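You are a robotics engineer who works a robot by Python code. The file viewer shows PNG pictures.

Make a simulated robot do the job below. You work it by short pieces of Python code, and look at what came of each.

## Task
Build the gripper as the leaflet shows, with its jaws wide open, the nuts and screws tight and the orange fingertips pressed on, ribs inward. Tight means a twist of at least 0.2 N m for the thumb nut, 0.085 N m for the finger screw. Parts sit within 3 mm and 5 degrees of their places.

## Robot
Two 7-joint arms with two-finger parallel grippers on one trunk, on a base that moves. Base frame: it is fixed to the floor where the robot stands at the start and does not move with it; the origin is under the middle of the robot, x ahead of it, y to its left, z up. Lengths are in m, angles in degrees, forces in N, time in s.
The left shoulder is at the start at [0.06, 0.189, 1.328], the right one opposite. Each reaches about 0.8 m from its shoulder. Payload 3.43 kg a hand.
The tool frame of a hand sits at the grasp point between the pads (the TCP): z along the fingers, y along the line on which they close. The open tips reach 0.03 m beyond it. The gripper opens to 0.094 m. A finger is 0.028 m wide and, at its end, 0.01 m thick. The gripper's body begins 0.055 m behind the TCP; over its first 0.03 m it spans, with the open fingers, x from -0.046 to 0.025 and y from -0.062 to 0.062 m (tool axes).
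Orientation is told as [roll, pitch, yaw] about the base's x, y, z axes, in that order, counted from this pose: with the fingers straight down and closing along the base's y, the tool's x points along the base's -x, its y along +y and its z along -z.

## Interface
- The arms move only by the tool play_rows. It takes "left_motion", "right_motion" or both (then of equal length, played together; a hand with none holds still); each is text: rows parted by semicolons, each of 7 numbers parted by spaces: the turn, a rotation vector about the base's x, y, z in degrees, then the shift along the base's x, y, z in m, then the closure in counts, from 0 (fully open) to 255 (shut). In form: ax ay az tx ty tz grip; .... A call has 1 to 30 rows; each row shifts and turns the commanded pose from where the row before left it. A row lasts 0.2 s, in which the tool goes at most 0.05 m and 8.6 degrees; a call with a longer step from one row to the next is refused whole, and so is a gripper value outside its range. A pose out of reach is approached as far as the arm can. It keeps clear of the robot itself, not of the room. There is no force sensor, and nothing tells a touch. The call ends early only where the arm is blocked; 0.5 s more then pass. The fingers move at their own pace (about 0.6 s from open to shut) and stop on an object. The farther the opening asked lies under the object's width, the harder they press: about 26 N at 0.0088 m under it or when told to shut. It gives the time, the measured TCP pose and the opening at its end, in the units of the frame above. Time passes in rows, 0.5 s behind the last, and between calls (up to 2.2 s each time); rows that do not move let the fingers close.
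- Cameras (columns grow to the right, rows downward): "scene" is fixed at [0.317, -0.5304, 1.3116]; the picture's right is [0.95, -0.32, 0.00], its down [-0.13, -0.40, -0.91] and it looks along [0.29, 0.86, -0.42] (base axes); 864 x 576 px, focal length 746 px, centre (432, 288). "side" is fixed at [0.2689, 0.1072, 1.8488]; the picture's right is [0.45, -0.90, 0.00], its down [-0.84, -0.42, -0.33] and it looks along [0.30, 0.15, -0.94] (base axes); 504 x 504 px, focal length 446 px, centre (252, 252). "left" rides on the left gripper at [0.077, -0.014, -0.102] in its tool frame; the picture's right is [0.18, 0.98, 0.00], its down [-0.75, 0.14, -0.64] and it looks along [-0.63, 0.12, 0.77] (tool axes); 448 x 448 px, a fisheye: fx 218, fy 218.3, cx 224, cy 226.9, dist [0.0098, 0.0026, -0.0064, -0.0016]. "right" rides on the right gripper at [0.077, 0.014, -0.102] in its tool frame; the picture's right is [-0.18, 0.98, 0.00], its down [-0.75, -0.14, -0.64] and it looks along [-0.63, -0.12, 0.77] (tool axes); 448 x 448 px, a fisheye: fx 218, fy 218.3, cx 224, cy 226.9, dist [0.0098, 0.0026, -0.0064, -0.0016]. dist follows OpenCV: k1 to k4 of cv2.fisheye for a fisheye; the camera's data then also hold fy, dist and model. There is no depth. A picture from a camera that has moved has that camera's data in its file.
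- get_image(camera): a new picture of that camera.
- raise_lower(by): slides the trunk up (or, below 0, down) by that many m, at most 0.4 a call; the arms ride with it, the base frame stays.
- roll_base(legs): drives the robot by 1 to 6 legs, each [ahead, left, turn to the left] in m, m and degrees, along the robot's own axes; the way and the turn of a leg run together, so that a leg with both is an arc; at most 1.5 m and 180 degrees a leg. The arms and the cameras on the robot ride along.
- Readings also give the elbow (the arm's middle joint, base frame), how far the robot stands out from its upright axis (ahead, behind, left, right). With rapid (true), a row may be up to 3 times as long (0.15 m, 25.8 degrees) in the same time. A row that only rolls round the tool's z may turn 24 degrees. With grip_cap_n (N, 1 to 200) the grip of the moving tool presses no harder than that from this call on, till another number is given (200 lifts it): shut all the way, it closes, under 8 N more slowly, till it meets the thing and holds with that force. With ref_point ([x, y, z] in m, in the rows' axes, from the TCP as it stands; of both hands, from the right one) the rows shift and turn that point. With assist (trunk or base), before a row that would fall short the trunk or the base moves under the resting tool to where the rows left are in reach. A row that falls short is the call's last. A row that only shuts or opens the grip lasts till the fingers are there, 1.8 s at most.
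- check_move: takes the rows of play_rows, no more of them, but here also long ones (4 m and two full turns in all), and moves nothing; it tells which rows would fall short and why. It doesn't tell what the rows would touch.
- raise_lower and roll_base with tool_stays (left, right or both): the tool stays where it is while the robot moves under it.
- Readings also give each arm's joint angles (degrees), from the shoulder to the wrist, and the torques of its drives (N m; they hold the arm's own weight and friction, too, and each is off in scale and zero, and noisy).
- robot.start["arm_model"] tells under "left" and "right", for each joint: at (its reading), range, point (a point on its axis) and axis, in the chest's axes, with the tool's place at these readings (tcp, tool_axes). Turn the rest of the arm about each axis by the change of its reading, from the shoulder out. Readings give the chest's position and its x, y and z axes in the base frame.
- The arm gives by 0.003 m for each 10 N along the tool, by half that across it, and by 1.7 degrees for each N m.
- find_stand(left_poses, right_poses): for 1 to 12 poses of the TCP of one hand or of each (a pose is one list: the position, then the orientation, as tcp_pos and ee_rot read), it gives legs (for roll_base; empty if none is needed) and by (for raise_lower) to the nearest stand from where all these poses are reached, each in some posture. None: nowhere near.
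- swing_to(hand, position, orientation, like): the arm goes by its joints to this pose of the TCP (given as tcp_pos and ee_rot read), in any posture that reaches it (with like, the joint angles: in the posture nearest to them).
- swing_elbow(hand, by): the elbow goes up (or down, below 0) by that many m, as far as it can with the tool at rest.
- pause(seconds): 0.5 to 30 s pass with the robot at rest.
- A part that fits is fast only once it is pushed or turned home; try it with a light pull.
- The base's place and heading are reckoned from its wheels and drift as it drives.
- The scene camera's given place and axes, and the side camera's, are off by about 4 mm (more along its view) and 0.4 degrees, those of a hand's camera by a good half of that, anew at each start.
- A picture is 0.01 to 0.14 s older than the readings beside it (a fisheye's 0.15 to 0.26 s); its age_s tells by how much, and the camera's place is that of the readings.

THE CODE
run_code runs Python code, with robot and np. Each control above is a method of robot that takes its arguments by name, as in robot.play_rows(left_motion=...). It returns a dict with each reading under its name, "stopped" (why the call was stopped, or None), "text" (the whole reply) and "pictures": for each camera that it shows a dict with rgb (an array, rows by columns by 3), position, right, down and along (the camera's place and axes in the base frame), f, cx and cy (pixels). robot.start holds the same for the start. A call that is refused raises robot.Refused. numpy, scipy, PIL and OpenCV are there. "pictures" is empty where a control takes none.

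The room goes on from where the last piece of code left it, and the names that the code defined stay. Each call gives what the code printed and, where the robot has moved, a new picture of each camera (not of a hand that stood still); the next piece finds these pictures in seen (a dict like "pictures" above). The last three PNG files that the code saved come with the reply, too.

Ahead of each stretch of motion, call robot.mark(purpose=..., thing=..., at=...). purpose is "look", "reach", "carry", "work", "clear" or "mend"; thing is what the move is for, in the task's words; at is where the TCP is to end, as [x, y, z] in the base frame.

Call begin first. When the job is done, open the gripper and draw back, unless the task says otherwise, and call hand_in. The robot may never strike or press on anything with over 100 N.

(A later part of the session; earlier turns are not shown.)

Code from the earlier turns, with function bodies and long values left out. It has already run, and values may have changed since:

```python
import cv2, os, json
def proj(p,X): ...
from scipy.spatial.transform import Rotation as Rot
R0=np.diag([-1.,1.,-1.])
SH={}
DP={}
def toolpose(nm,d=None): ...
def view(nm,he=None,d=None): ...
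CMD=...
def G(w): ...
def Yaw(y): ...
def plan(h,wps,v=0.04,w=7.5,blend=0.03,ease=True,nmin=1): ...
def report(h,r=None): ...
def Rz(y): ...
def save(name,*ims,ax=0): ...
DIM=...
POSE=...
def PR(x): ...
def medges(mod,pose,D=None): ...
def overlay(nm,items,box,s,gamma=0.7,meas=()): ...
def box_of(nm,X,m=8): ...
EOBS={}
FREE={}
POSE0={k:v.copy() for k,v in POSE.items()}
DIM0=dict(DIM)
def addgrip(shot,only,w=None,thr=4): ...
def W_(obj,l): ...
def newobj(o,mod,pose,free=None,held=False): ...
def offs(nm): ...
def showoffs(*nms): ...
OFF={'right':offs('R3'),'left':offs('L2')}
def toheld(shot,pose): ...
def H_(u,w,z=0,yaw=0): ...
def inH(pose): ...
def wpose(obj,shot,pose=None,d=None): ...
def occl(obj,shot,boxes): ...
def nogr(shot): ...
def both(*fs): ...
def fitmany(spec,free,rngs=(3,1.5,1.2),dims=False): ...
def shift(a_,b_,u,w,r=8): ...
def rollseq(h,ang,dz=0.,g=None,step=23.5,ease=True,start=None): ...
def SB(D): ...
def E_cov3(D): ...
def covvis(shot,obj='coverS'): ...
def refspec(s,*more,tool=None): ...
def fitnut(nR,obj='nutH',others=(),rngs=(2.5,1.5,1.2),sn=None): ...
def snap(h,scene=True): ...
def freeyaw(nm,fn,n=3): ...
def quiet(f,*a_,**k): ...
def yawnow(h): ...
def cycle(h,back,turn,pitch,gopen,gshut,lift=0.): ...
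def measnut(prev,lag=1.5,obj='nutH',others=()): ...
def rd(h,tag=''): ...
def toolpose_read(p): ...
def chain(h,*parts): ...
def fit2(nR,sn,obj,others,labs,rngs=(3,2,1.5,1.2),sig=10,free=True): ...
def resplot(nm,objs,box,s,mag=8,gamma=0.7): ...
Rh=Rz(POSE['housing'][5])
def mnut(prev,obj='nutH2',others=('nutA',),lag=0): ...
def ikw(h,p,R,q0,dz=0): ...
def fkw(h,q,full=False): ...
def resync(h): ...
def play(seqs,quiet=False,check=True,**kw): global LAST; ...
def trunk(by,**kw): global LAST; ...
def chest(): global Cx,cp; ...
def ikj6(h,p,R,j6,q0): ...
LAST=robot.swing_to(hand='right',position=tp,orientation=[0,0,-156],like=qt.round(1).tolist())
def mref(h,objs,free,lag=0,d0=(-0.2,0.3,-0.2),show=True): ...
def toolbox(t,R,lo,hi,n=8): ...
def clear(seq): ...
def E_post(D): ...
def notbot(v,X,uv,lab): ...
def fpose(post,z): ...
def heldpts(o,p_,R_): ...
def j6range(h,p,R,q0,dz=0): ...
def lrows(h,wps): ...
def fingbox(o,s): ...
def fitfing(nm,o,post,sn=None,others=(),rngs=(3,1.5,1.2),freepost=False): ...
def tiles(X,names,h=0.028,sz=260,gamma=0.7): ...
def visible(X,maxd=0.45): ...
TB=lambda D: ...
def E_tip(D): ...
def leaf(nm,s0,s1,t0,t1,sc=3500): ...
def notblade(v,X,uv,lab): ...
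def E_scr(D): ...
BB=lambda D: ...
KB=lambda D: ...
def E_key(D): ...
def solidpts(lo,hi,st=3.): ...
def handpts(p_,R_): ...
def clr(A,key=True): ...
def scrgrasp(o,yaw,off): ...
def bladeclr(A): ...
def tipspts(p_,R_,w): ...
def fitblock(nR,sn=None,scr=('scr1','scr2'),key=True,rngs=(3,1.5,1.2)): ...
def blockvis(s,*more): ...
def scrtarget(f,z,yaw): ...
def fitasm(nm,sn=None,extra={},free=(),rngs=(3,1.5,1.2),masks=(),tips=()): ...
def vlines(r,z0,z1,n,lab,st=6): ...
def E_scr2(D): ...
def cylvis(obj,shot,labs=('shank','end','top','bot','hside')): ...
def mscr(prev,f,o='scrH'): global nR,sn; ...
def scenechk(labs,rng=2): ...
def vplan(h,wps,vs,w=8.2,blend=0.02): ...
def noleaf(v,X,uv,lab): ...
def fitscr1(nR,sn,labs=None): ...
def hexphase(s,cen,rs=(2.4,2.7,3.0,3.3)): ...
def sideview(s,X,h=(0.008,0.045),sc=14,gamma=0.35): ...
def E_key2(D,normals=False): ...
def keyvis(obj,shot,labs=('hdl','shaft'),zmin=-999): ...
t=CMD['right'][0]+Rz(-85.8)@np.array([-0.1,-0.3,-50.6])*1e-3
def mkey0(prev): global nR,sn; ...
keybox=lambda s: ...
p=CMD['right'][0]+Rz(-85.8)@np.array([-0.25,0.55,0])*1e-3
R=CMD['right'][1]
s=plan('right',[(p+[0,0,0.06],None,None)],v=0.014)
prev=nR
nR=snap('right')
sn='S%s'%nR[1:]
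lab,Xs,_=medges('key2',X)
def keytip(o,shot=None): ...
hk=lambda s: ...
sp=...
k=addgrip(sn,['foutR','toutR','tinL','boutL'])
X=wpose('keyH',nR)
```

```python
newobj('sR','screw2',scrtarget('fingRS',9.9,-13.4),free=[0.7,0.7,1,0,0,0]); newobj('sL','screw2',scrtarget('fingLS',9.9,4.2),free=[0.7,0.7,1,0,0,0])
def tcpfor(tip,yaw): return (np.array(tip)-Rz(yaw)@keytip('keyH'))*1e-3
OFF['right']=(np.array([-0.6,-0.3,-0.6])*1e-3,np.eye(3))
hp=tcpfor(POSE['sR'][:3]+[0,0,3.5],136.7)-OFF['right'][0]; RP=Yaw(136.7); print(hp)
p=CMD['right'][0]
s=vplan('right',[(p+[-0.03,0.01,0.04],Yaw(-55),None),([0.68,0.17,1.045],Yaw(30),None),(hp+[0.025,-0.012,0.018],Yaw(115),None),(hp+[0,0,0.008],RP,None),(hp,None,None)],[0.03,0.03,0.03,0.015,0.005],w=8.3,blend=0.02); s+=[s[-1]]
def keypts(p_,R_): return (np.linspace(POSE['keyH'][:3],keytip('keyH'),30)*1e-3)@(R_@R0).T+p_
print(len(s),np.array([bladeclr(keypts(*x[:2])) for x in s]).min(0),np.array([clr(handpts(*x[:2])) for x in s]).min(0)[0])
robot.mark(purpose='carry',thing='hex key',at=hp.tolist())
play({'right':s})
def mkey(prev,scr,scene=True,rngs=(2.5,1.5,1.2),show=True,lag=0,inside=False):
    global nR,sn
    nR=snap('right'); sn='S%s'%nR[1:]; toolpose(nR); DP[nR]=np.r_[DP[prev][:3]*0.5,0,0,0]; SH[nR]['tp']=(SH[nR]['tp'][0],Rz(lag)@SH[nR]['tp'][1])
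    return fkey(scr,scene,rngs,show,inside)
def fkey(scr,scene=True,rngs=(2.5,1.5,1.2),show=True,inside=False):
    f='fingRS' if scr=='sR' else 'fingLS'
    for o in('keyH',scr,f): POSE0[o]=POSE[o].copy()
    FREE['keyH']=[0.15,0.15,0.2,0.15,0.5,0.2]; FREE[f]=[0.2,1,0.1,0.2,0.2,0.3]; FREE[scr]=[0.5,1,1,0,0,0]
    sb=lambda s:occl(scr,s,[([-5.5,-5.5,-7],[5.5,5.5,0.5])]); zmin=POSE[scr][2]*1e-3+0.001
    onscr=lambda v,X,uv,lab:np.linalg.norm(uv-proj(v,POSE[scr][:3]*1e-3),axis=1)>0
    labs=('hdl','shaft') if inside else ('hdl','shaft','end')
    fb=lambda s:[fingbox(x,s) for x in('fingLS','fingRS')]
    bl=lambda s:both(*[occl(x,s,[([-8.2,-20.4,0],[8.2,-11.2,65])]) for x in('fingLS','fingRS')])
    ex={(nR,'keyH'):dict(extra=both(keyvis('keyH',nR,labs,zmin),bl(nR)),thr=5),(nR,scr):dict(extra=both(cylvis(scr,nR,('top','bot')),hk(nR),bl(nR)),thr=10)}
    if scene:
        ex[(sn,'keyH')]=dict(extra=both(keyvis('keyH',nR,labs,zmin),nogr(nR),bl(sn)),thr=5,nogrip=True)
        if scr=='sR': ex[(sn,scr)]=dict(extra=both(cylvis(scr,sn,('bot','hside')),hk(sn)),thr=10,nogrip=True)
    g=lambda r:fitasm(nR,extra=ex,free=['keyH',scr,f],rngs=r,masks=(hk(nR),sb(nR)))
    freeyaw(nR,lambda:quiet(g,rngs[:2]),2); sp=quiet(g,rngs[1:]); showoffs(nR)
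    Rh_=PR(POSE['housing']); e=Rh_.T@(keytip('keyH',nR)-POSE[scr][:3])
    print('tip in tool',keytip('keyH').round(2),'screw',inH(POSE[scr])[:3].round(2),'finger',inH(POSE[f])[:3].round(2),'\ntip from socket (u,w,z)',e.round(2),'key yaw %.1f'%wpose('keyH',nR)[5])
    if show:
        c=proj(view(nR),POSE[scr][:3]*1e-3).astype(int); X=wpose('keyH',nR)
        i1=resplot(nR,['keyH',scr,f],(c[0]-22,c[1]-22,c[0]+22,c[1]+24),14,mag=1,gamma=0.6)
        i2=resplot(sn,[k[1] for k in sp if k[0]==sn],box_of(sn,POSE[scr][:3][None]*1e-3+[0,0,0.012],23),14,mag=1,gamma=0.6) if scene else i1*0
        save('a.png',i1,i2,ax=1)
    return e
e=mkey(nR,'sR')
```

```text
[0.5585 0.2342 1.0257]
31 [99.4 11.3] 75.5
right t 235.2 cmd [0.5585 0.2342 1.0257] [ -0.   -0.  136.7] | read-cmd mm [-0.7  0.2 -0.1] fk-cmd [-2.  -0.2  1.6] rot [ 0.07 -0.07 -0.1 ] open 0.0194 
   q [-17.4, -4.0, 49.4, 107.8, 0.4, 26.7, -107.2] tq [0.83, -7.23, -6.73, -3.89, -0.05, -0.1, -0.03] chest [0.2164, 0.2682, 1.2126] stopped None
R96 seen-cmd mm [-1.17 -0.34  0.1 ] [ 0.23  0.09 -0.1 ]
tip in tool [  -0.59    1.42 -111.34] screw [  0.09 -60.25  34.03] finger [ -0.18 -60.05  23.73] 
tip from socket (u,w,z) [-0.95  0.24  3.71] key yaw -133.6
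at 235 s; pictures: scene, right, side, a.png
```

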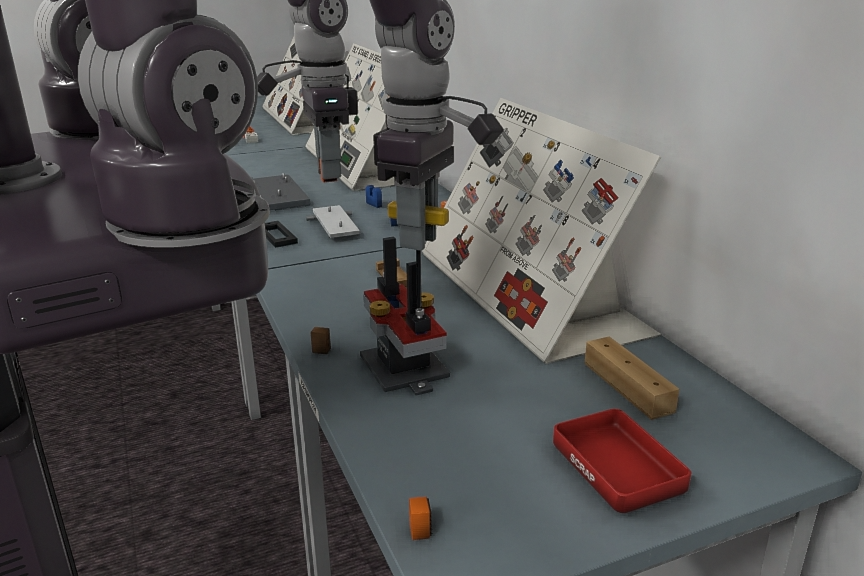

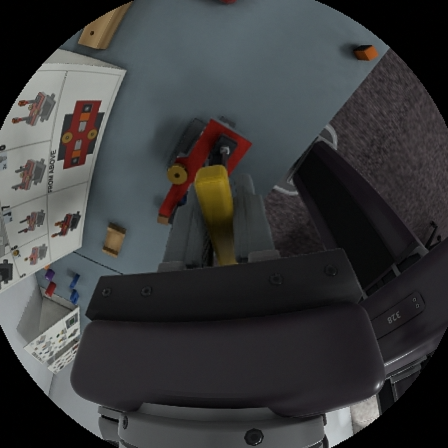

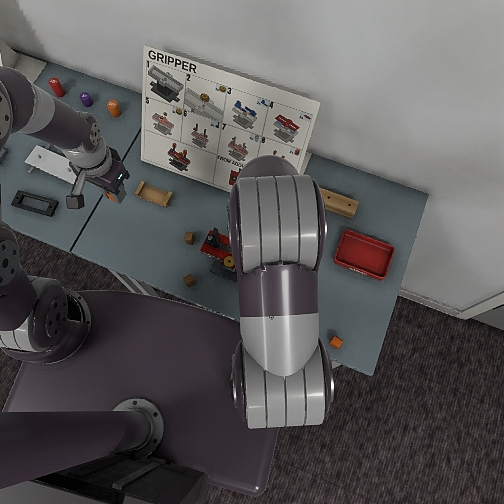

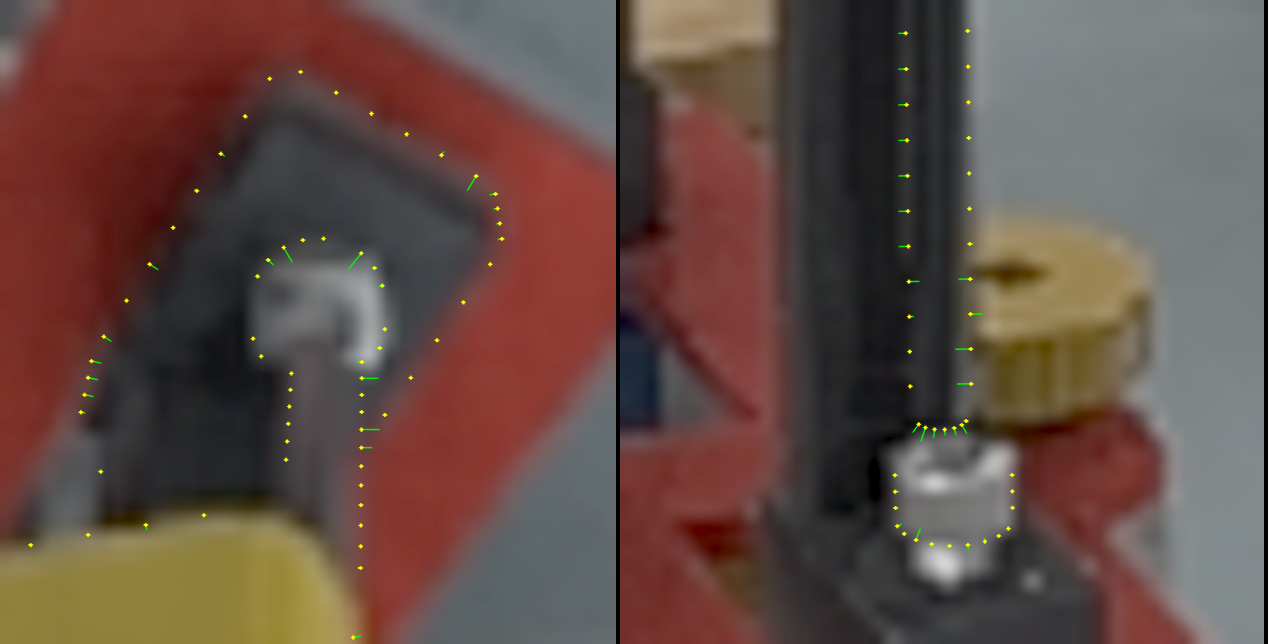

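```python
p=CMD['right'][0]+Rh@np.array([1.05,-0.25,-2.0])*1e-3; R=CMD['right'][1]
robot.mark(purpose='work',thing='finger screw',at=(p-[0,0,0.005]).tolist())
play({'right':[(p,R,255)]*3})
e=mkey(nR,'sR')
```

```text
right t 235.9 cmd [0.5595 0.234  1.0237] [ -0.   -0.  136.7] | read-cmd mm [-0.8  0.6 -0.7] fk-cmd [-1.6 -0.   1.1] rot [ 0.07 -0.07 -0.1 ] open 0.0194 
   q [-17.3, -3.5, 49.6, 107.4, 0.3, 26.4, -107.3] tq [0.96, -7.64, -6.52, -3.79, -0.01, -0.18, -0.04] chest [0.2165, 0.2682, 1.2126] stopped None
R97 seen-cmd mm [-1.02 -0.13 -0.29] [ 0.21  0.18 -0.1 ]
tip in tool [  -0.5     1.31 -111.35] screw [  0.21 -60.11  34.01] finger [ -0.17 -60.14  23.73] 
tip from socket (u,w,z) [-0.01  0.16  1.34] key yaw -133.6
at 236 s; pictures: scene, side, a.png
```

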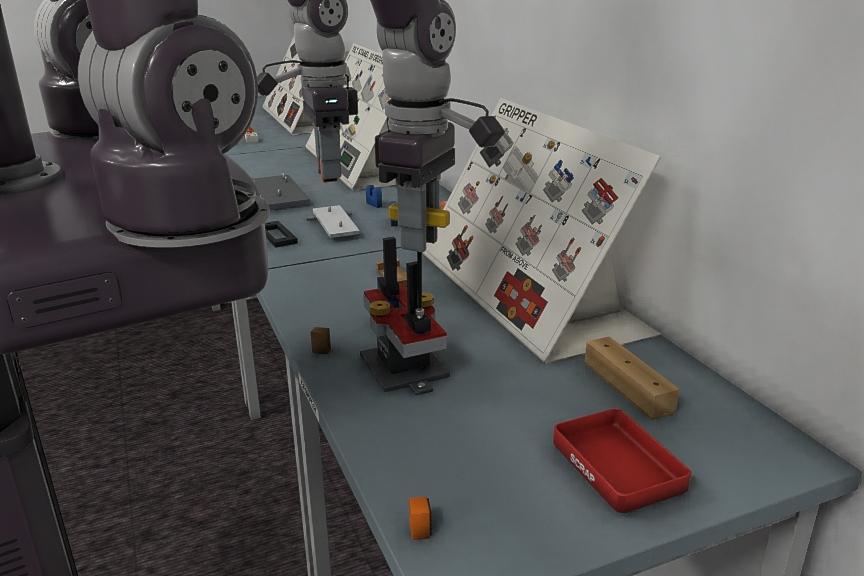

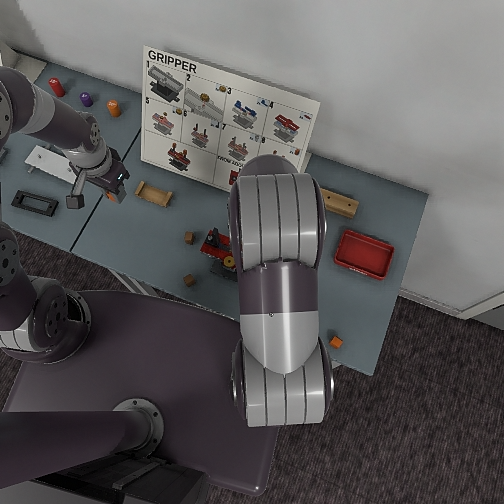

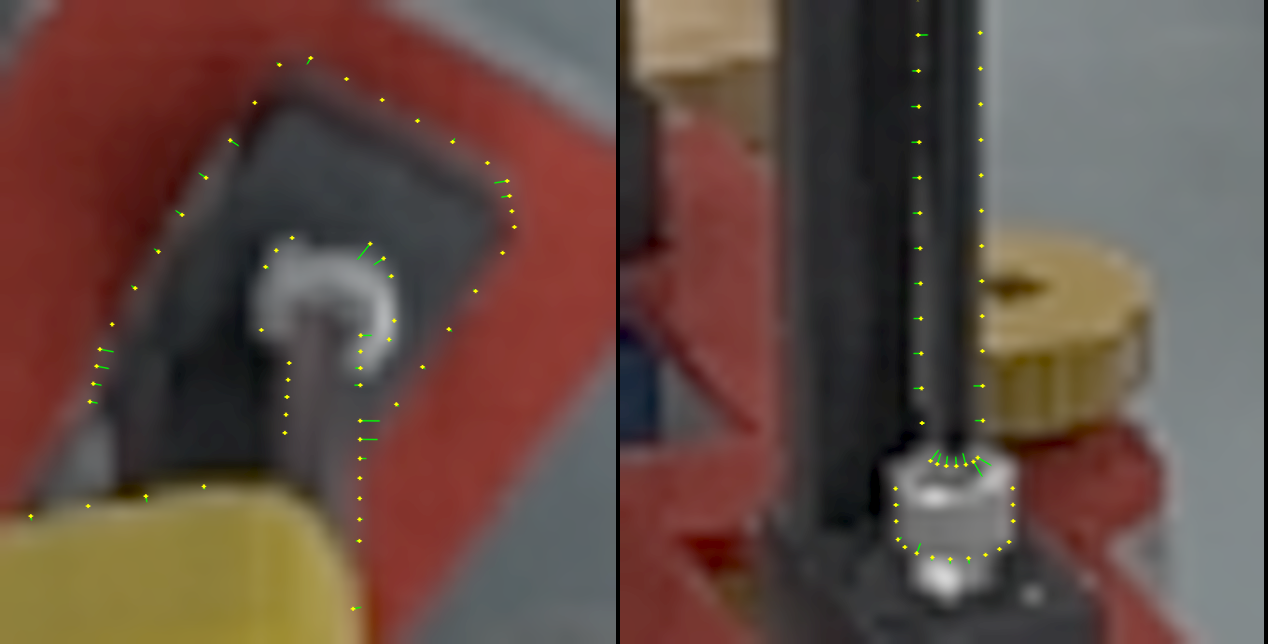

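```python
def lower(dz,v=0.002):
    s=plan('right',[(CMD['right'][0]+[0,0,-dz*1e-3],None,None)],v=v); play({'right':s+[s[-1]]},quiet=True); r=LAST
    print('dz read-cmd %.1f'%((r['right_tcp_pos'][2]-CMD['right'][0][2])*1e3),'tq',r['right_joint torques'])
lower(4.0); e=mkey(nR,'sR',inside=True)
if e[2]<-1.9:
    lower(2.8); e=mkey(nR,'sR',inside=True)
```

```text
dz read-cmd 0.2 tq [0.85, -7.64, -6.25, -3.76, 0.03, -0.2, -0.11]
R98 seen-cmd mm [-1.43 -0.74  0.57] [ 0.22  0.11 -0.2 ]
tip in tool [  -0.51    1.31 -111.39] screw [  0.28 -59.95  33.85] finger [ -0.04 -60.06  23.72] 
tip from socket (u,w,z) [-0.41 -0.57 -1.68] key yaw -133.7
at 237 s; pictures: scene, right, side, a.png
```

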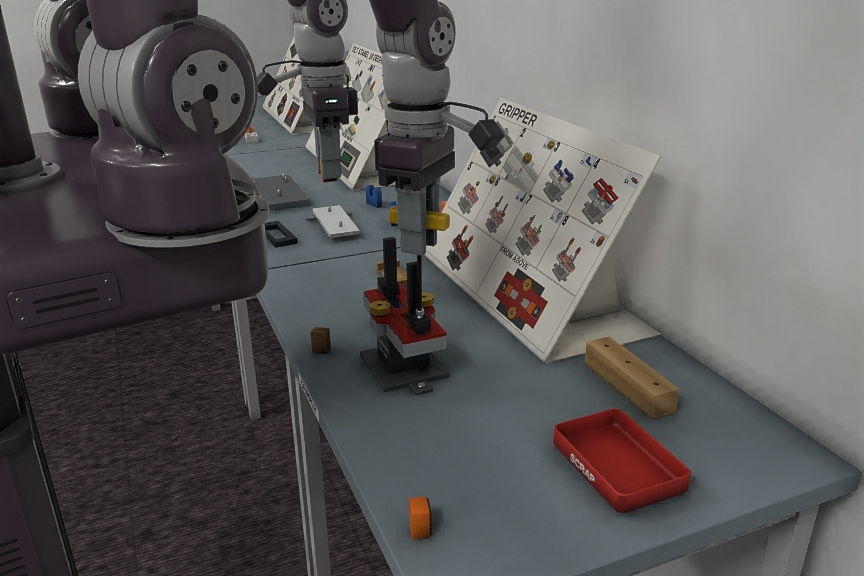

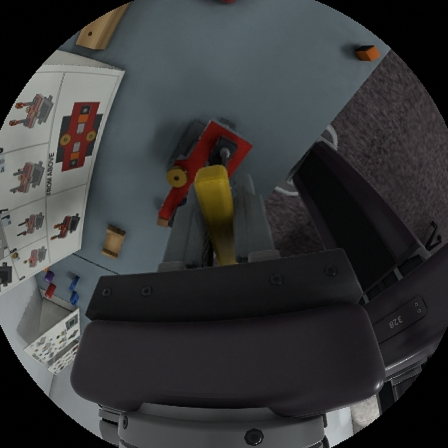

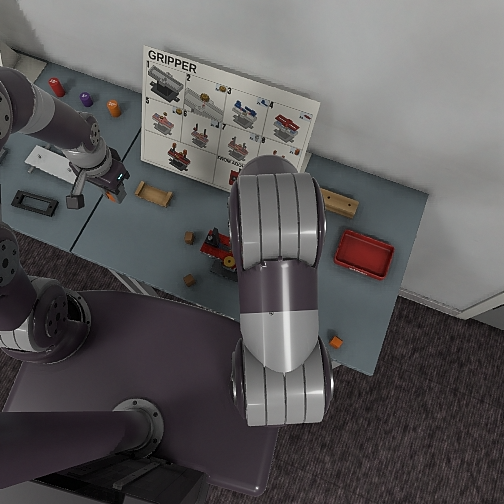

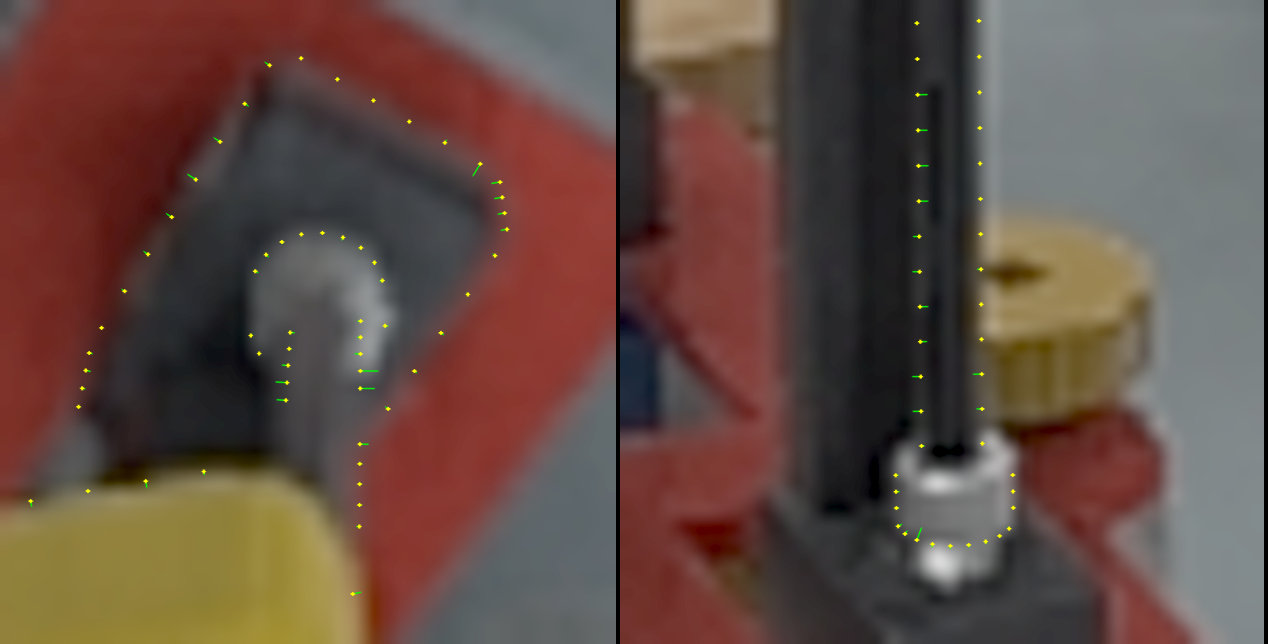

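```python
p=CMD['right'][0]+Rh@np.array([0.3,0.4,-3.3])*1e-3
s=plan('right',[(p,None,None)],v=0.002); play({'right':s+[s[-1]]})
e=mkey(nR,'sR',inside=True)
```

```text
right t 238.1 cmd [0.5598 0.2344 1.0164] [ -0.   -0.  136.7] | read-cmd mm [-0.5  0.2  2.3] fk-cmd [-2.4 -1.3  3. ] rot [-0.08  0.35 -0.1 ] open 0.0194 
   q [-17.3, -2.4, 50.0, 106.8, 0.3, 25.9, -107.2] tq [0.81, -6.09, -6.04, -4.09, -0.08, -0.63, -0.04] chest [0.2156, 0.2672, 1.2128] stopped None
R99 seen-cmd mm [-1.06 -0.11  1.82] [ 0.08  0.37 -0.13]
tip in tool [  -0.44    1.53 -111.4 ] screw [  0.53 -59.19  33.56] finger [  0.04 -59.39  23.72] 
tip from socket (u,w,z) [-0.67 -0.66 -3.45] key yaw -133.7
at 238 s; pictures: scene, side, a.png
```

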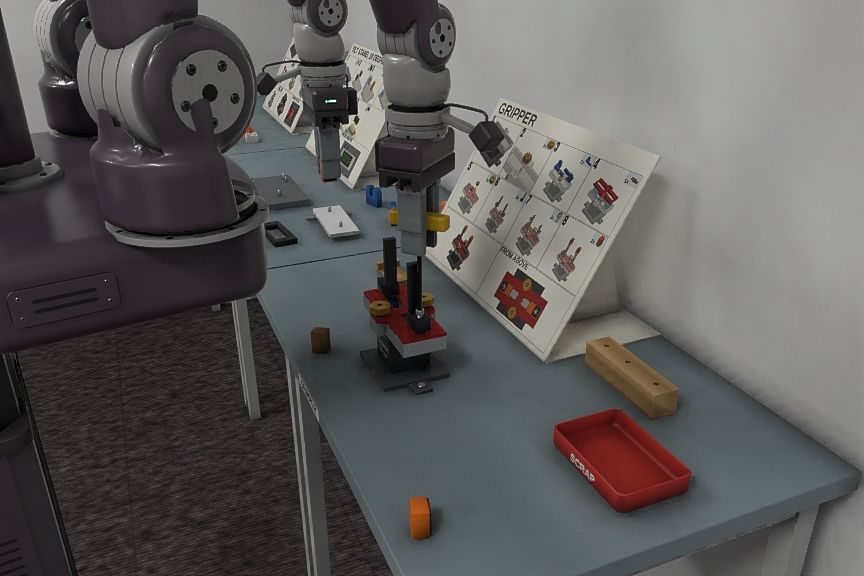

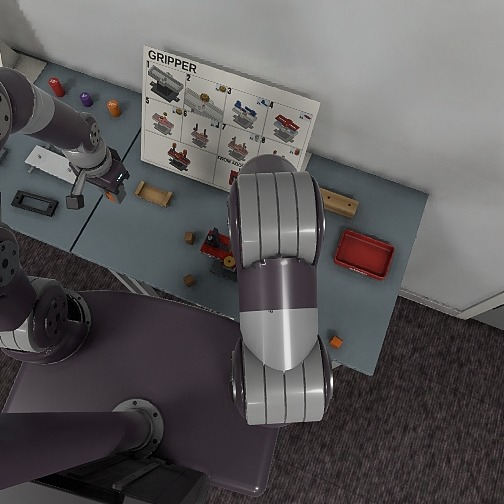

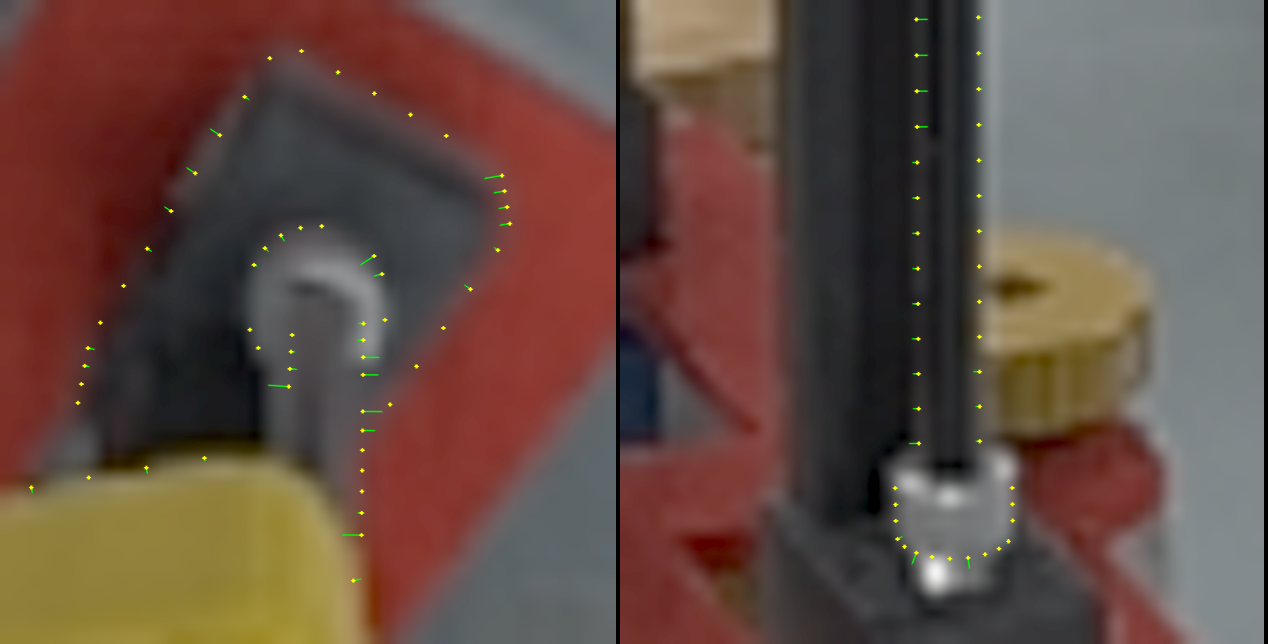

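```python
TOFF=np.array([-0.45,1.25,0])*1e-3
def keyroll(ang,dz=0.,step=23.0,start=None):
    p,R,g=start or CMD['right']; s=rollseq('right',ang,dz,255,step,start=(p,R,g)); o0=(R@R0)@TOFF
    return [(q+o0-(Rq@R0)@TOFF,Rq,255) for q,Rq,_ in s]
RAP={}
def kplay(s):
    try: play({'right':s},quiet=True,**RAP)
    except robot.Refused as ex:
        print('refused',ex); RAP['rapid']=True; play({'right':s},quiet=True,**RAP)
robot.mark(purpose='work',thing='finger screw',at=(CMD['right'][0]-[0,0,0.004]).tolist())
s=keyroll(-264,-0.00073); kplay(s+[s[-1]]); rd('right'); report('right')
POSE['keyH']=np.array([-0.21,-0.22,14.59,0.1,-0.66,89.89]); POSE['sR'][:3]=scrtarget('fingRS',9.2,0)[:3]
e=mkey(nR,'sR',inside=True,lag=0.5)
```

```text
t 241.1 open 0.0194 q5,7 0.3 156.7 tq5,6,7 [-0.07, -0.3, -0.06] yaw err 0.0 dz 3.1
right t 241.1 cmd [0.558  0.2336 1.0157] [  -0.     0.  -127.3] | read-cmd mm [0.3 1.3 3.1] fk-cmd [-1.3 -1.1  3.5] rot [0.14 0.02 0.  ] open 0.0194 
   q [-17.3, -0.8, 47.2, 109.2, 0.3, 24.4, 156.7] tq [0.65, -6.69, -5.34, -3.39, -0.07, -0.3, -0.06] chest [0.2158, 0.2672, 1.2127] stopped None
R100 seen-cmd mm [-0.5  -0.76  2.09] [0.27 0.42 2.04]
tip in tool [  -0.67    0.84 -111.32] screw [ -0.02 -60.19  32.  ] finger [ -0.12 -58.93  23.73] 
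tip from socket (u,w,z) [ 0.37  0.66 -2.27] key yaw -35.4
at 241 s; pictures: scene, right, side, a.png
```

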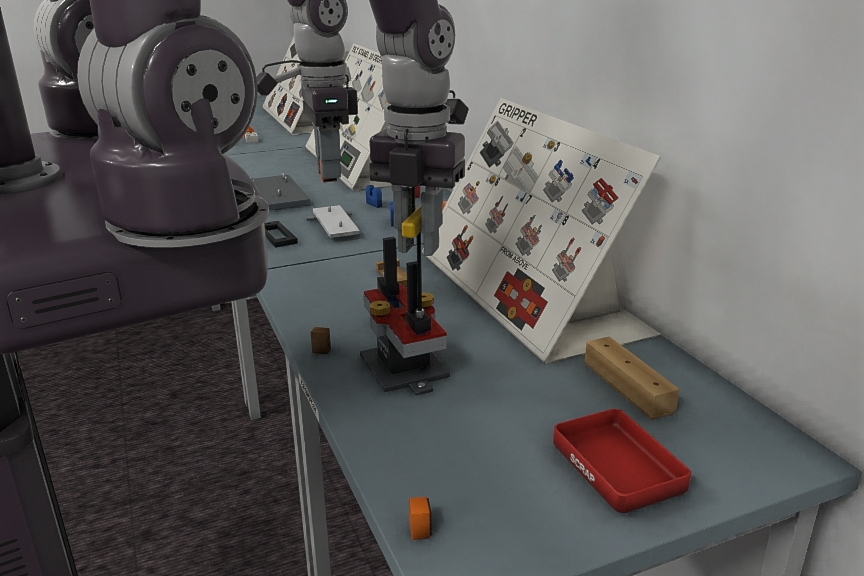

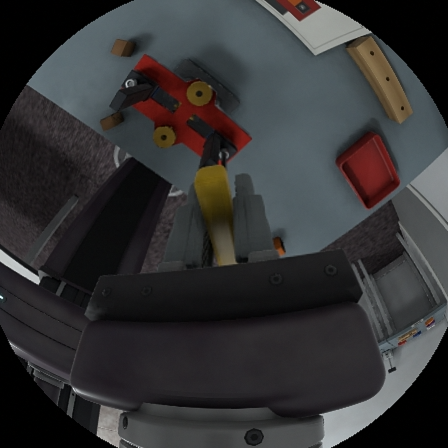

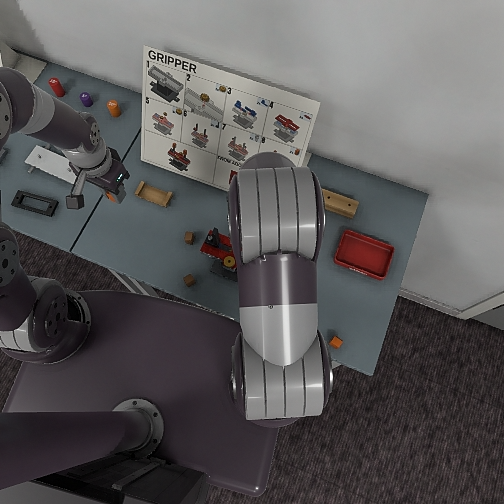

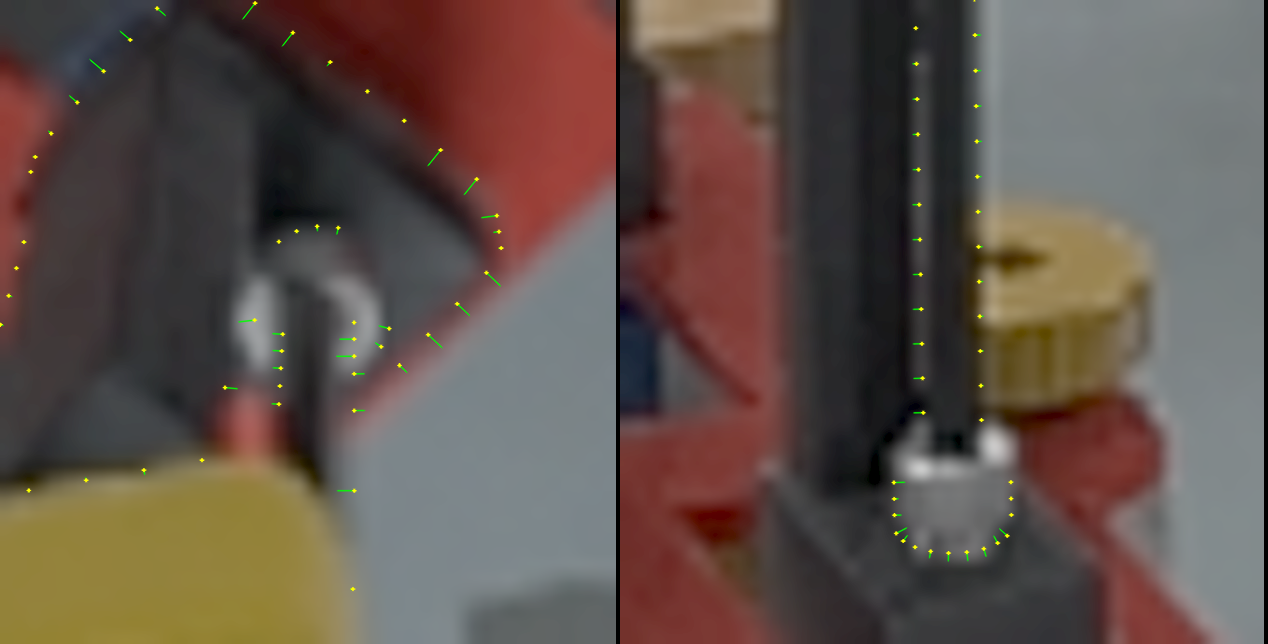

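```python
nLx=snap('left',scene=False)
def jac(nm,X):
    v=view(nm); Rh_=PR(POSE['housing']); return np.array([proj(v,X+Rh_[:,i]*1e-3)-proj(v,X) for i in range(3)]).round(2)
for f in('fingRS','fingLS'):
    for l in ([0,-15.8,62],[-9,8,-6]):
        X=W_(f,l); u,w=proj(view('S93'),X); print(f,l,'scene',shift('S93',sn,u,w,r=4),jac('S93',X).tolist())
for a_ in ('S93','S99',sn):
    u,w=proj(view('S93'),scrtarget('fingRS',5,0)[:3]*1e-3)
bx=box_of(sn,scrtarget('fingRS',5,0)[:3][None]*1e-3,13)
save('a.png',*[overlay(s_,[],bx,16,0.7) for s_ in('S93','S99',sn)],ax=1)
save('b.png',overlay('L85',[],(0,120,90,190),8,0.5),overlay(nLx,[],(0,120,90,190),8,0.5),ax=1)
report('left')
```

```text
fingRS [0, -15.8, 62] scene [-0.97 -0.05] [[0.78, -0.14], [-0.31, -0.3], [-0.02, -0.78]]
fingRS [-9, 8, -6] scene [0.01 0.41] [[0.77, -0.16], [-0.32, -0.35], [-0.01, -0.74]]
fingLS [0, -15.8, 62] scene [-0.01  0.  ] [[0.73, -0.12], [-0.27, -0.26], [-0.03, -0.73]]
fingLS [-9, 8, -6] scene [0.01 0.  ] [[0.7, -0.13], [-0.25, -0.28], [-0.03, -0.68]]
left t 241.1 cmd [0.52 0.56 1.02] [-0. -0.  0.] | read-cmd mm [ 1.1 -1.9  0.4] fk-cmd [-0.6 -2.7  2.1] rot [ 0.1 -0.1  0.4] open 0.0179 
   q [5.9, 11.1, 31.5, 114.4, -0.2, 22.9, -17.7] tq [-0.5, -8.14, -7.54, -2.67, -0.19, 0.04, -0.09] chest [0.2158, 0.2672, 1.2127] stopped None
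at 241 s; pictures: a.png, b.png
```

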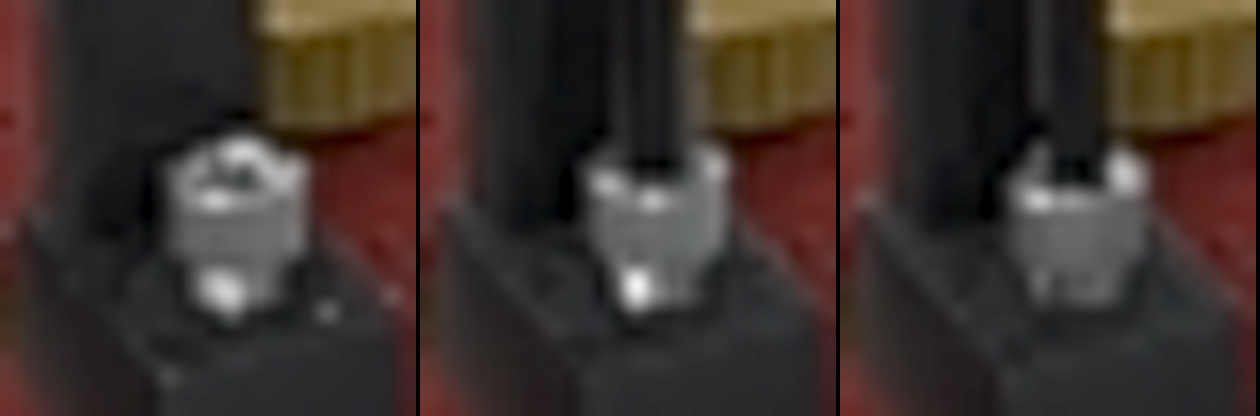

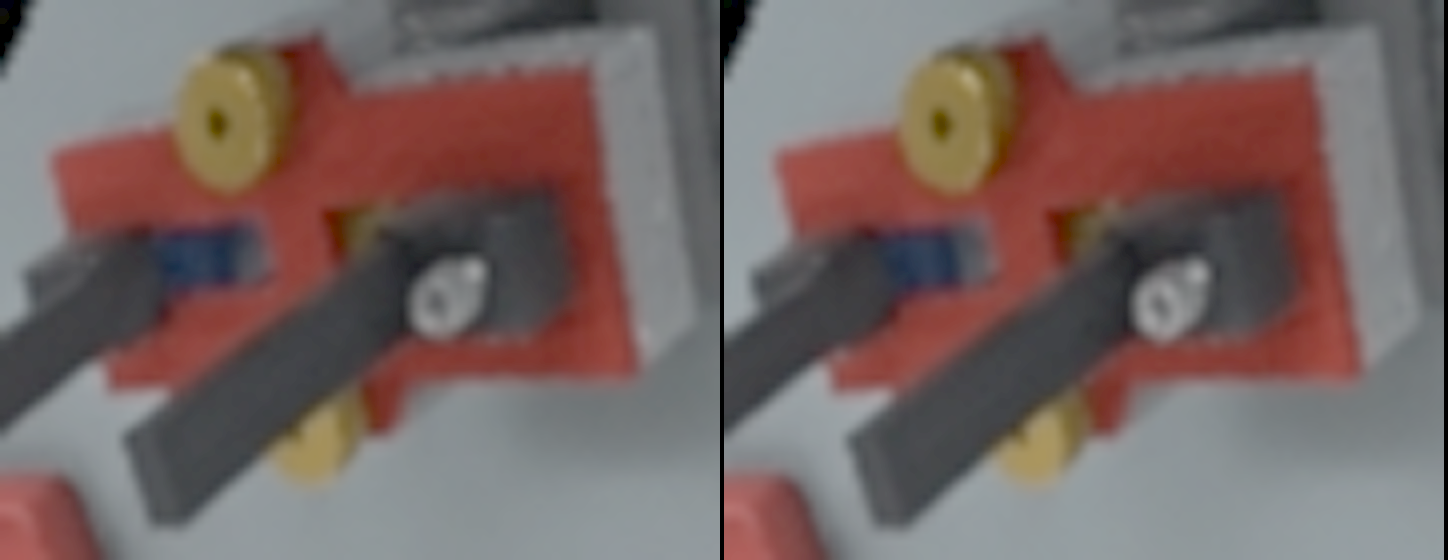

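```python
def unwind(lift,ang):
    p,R,_=CMD['right']; st=(p+[0,0,lift*1e-3],R,255)
    s=[(p+[0,0,lift*0.55e-3],R,255),st]+keyroll(ang,0,start=st); kplay(s+[s[-1]]); rd('right')
KH=np.array([-0.21,-0.22,14.59,0.1,-0.66,89.89])
def reset(scr,z):
    f='fingRS' if scr=='sR' else 'fingLS'; POSE['keyH']=KH.copy(); POSE[scr][:3]=scrtarget(f,z,0)[:3]
POSE['fingRS']=H_(-0.17,-60.0,23.73,179.9)
unwind(7.5,306); reset('sR',9.3); e=mkey(nR,'sR')
```

```text
t 245.0 open 0.0194 q5,7 0.4 -148.9 tq5,6,7 [-0.1, -0.09, -0.11] yaw err -0.5 dz 0.7
R102 seen-cmd mm [-0.51 -0.08 -0.22] [ 0.18  0.17 -0.5 ]
tip in tool [  -0.73   -1.17 -111.38] screw [  0.4  -59.57  33.63] finger [  0.02 -58.99  23.72] 
tip from socket (u,w,z) [1.14 2.42 1.23] key yaw -92.0
at 245 s; pictures: scene, right, side, a.png
```

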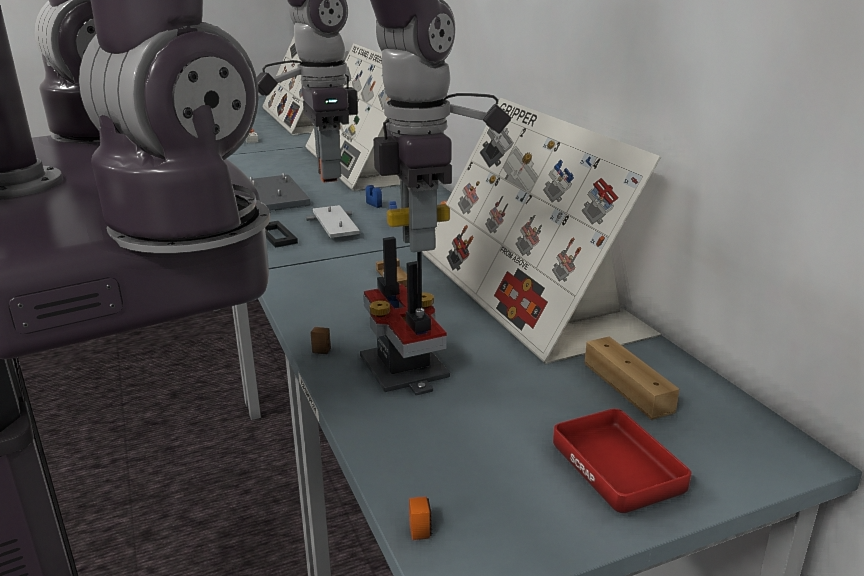

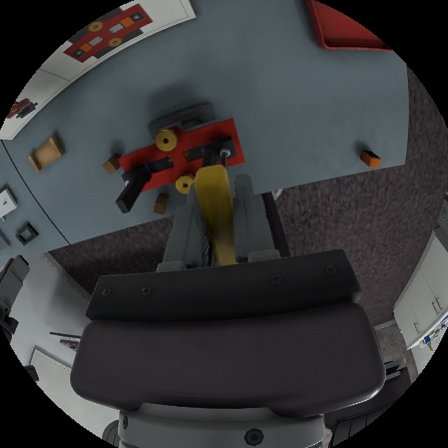

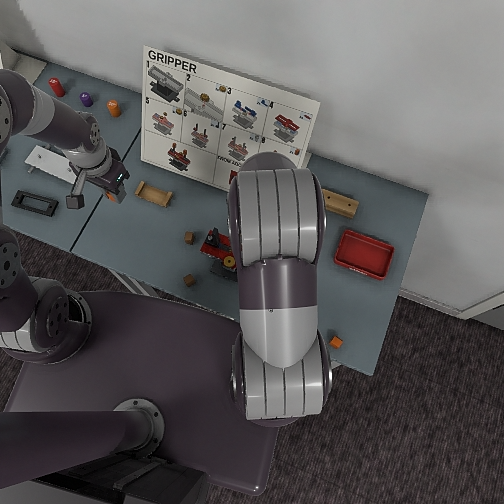

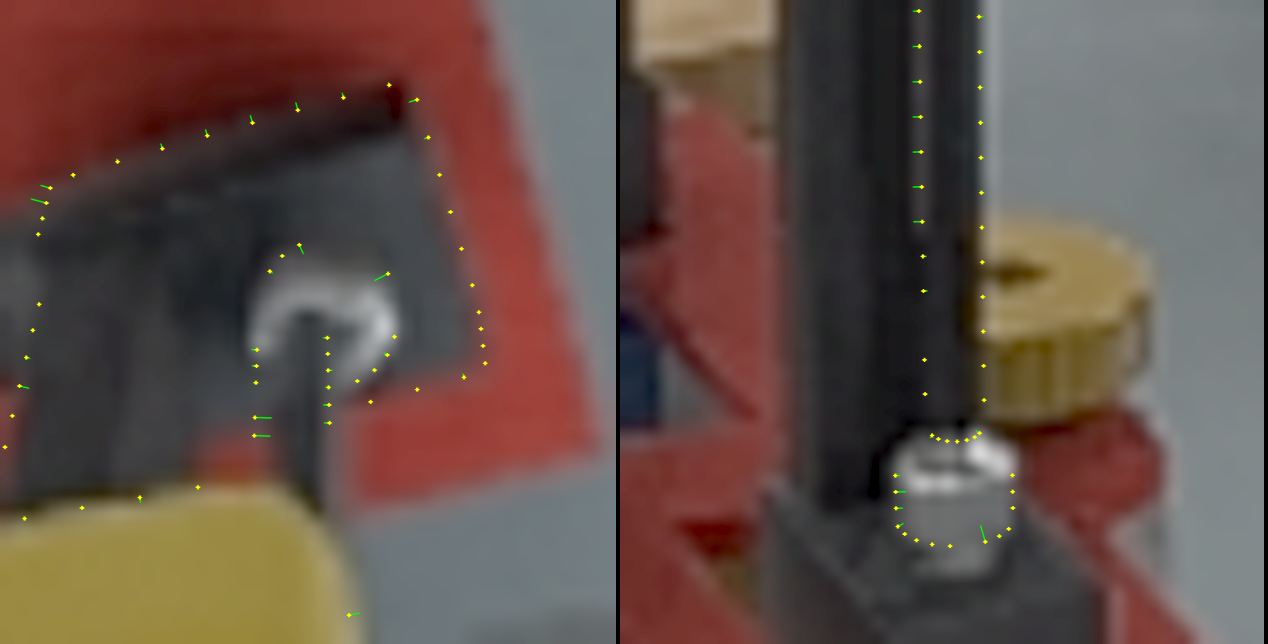

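```python
def shaftview(nm,z0=70,z1=122,hw=8,sc=22,gamma=0.55):
    """the plane x=0 of the tool as the hand camera sees it; columns: y, rows: depth along the tool"""
    t,R=toolpose(nm); Ru=R@R0; Y,Z=np.meshgrid(np.arange(-hw,hw,1/sc),-np.arange(z1,z0,-2/sc))
    P=t+(np.stack([0*Y-0.45,Y,Z],-1)*1e-3)@Ru.T; v=view(nm); uv=proj(v,P).astype(np.float32)
    im=cv2.remap(v['f32'].astype(np.float32),uv[...,0],uv[...,1],cv2.INTER_CUBIC); im=np.ascontiguousarray((255*(np.clip(im,0,255)/160).clip(0,1)**gamma).astype(np.uint8))
    for y in range(-hw+1,hw): cv2.line(im,(int((y+hw)*sc),0),(int((y+hw)*sc),14 if y else 30),(255,0,0),1)
    cv2.line(im,(0,int((z1-111.3)*sc/2)),(20,int((z1-111.3)*sc/2)),(0,255,0),1); cv2.putText(im,nm,(3,50),0,0.5,(255,255,0),1); return im
save('a.png',*[shaftview(n_,hw=7,sc=18) for n_ in('R95','R97','R99','R100',nR)],ax=1)
print([shift('R95',n_,212,170,r=5) for n_ in('R97','R99','R100',nR)],[shift('R95',n_,205,180,r=5) for n_ in('R97','R99','R100',nR)])
```

```text
[array([0.38, 0.91]), array([0.37, 0.93]), array([1.64, 0.87]), array([2.53, 0.85])] [array([ 0.27, -0.06]), array([ 0.23, -0.08]), array([-0.  ,  0.02]), array([ 0.17, -0.02])]
at 245 s; pictures: a.png
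```

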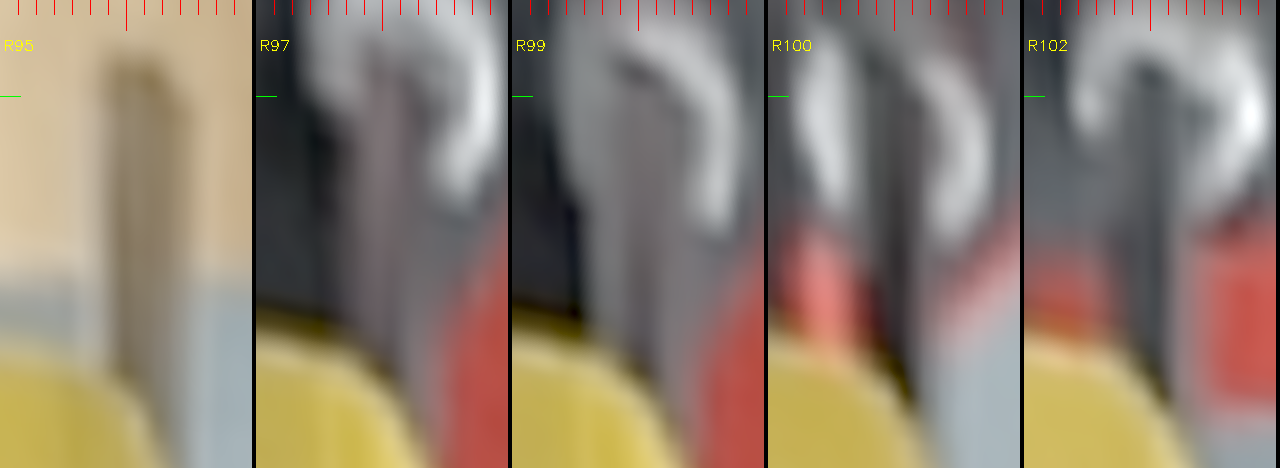

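```python
KH=np.array([-0.21,-0.22,14.59,0.1,-0.43,89.89]); POSE['keyH']=KH.copy(); TOFF=np.array([-0.45,0.7,0])*1e-3; print(keytip('keyH'))
def toolfit(prev,lag=0):
    """tool pose from cover, nuts and stand only; gives the key tip in H"""
    global nR,sn
    nR=snap('right'); sn='S%s'%nR[1:]; toolpose(nR); DP[nR]=np.r_[DP[prev][:3]*0.5,0,0,0]; SH[nR]['tp']=(SH[nR]['tp'][0],Rz(lag)@SH[nR]['tp'][1])
    for f in('fingLS','fingRS'): POSE0[f]=POSE[f].copy(); FREE[f]=[0.15,0.7,0.01,0.1,0.1,0.2]
    g=lambda r:fitasm(nR,free=['fingLS','fingRS'],rngs=r,masks=(hk(nR),*[occl(o,nR,[([-5.5,-5.5,-7],[5.5,5.5,0.5])]) for o in('sR','sL')]))
    freeyaw(nR,lambda:quiet(g,(2.5,1.5)),2); quiet(g,(1.5,1.2)); o,Rr=offs(nR)
    t=inH(np.r_[keytip('keyH',nR),0,0,0])[:3]
    print(nR,'seen-cmd',(o*1e3).round(2),'yaw %+.1f'%Rot.from_matrix(Rr).as_rotvec(degrees=True)[2],'tip in H',t.round(2),'fingers',inH(POSE['fingLS'])[:2].round(2),inH(POSE['fingRS'])[:2].round(2)); return t
t=inH(np.r_[keytip('keyH',nR),0,0,0])[:3]; print(t,inH(POSE['sR'])[:3],inH(POSE['fingRS'])[:3])
p=CMD['right'][0]+Rh@np.array([-0.3,-0.3,-6.4])*1e-3; p0=CMD['right'][0]
s=plan('right',[(np.r_[p[:2],p0[2]-0.001],None,None),(p,None,None)],v=0.002,blend=0.0005); play({'right':s+[s[-1]]},quiet=True); rd('right'); t=toolfit(nR)
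save('a.png',shaftview(nR,hw=7,sc=18),overlay(sn,[],bx,16,0.7),ax=1)
```

```text
[  -0.4278    0.7249 -111.2596]
[  1.0472 -59.0034  34.9751] [  0.403  -59.5689  33.627 ] [  0.0193 -58.9876  23.7202]
 t 246.5 open 0.0194 q5,7 0.3 -148.7 tq5,6,7 [-0.03, 0.0, -0.06] yaw err -0.5 dz 0.4
R103 seen-cmd [-1.55  0.36  0.84] yaw -0.6 tip in H [ -0.09 -59.02  29.64] fingers [ 0.96 59.98] [  0.09 -58.44]
at 247 s; pictures: scene, right, side, a.png
```

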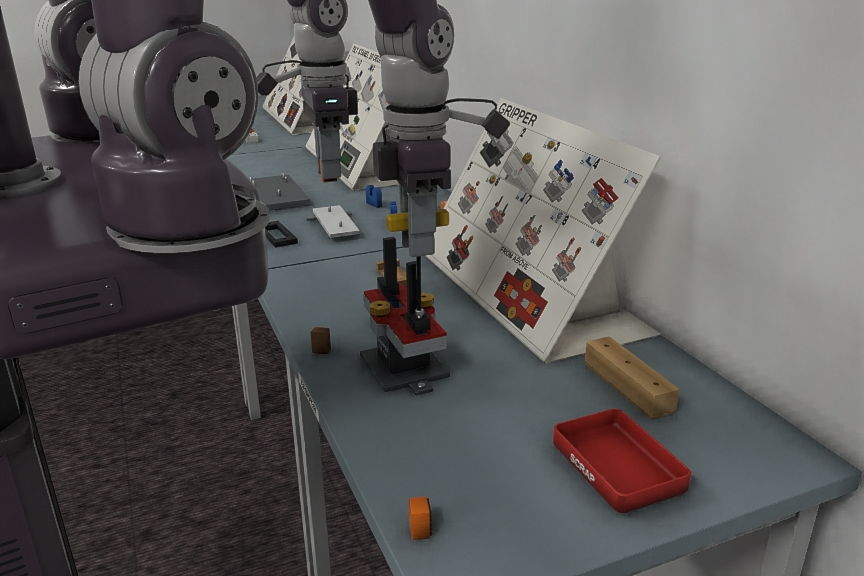

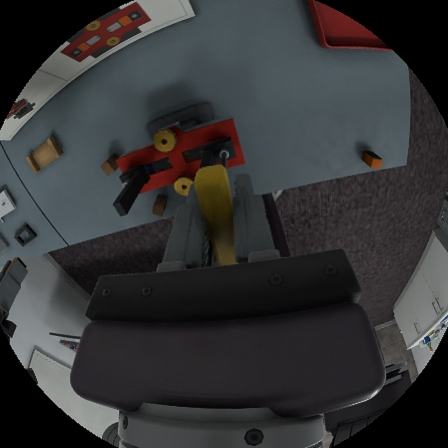

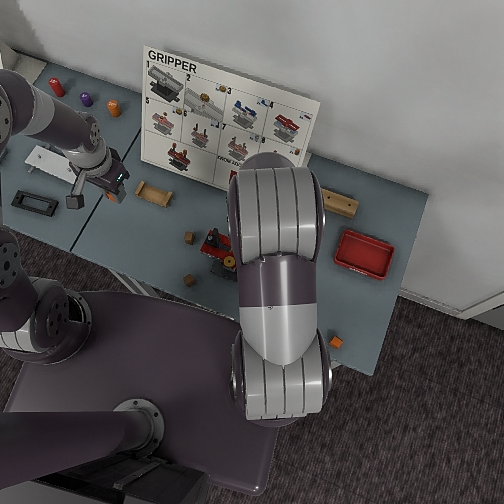

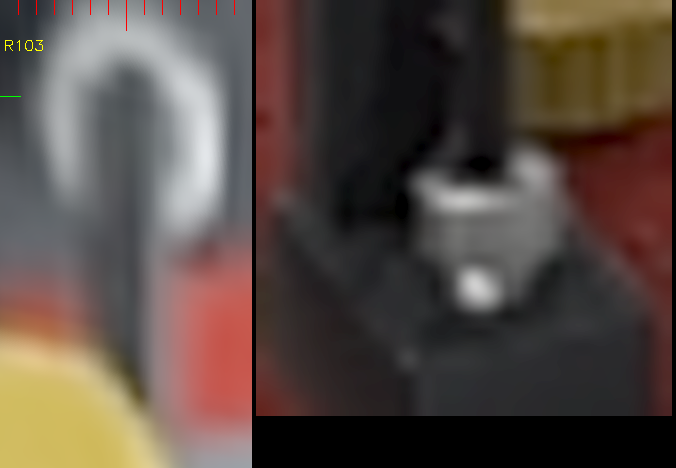

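```python
def drive(ang,dz,dw=0,du=0):
    s=keyroll(-ang,-dz*1e-3); n=len(s); d=Rh@np.array([du,dw,0])*1e-3
    s=[(q+d*min(1,(i+1)/5),R_,g_) for i,(q,R_,g_) in enumerate(s)]; kplay(s+[s[-1]]); rd('right')
drive(309,1.2,dw=-1.0); t=toolfit(nR,lag=1)
save('a.png',shaftview(nR,hw=7,sc=18),overlay(sn,[],bx,16,0.7),ax=1)
```

```text
t 249.9 open 0.0194 q5,7 0.6 159.3 tq5,6,7 [-0.11, -0.19, -0.06] yaw err -0.2 dz 1.0
R104 seen-cmd [-1.21  0.06  1.02] yaw +2.9 tip in H [  0.48 -59.8   28.62] fingers [ 0.99 59.84] [  0.06 -59.09]
at 250 s; pictures: scene, right, side, a.png
```

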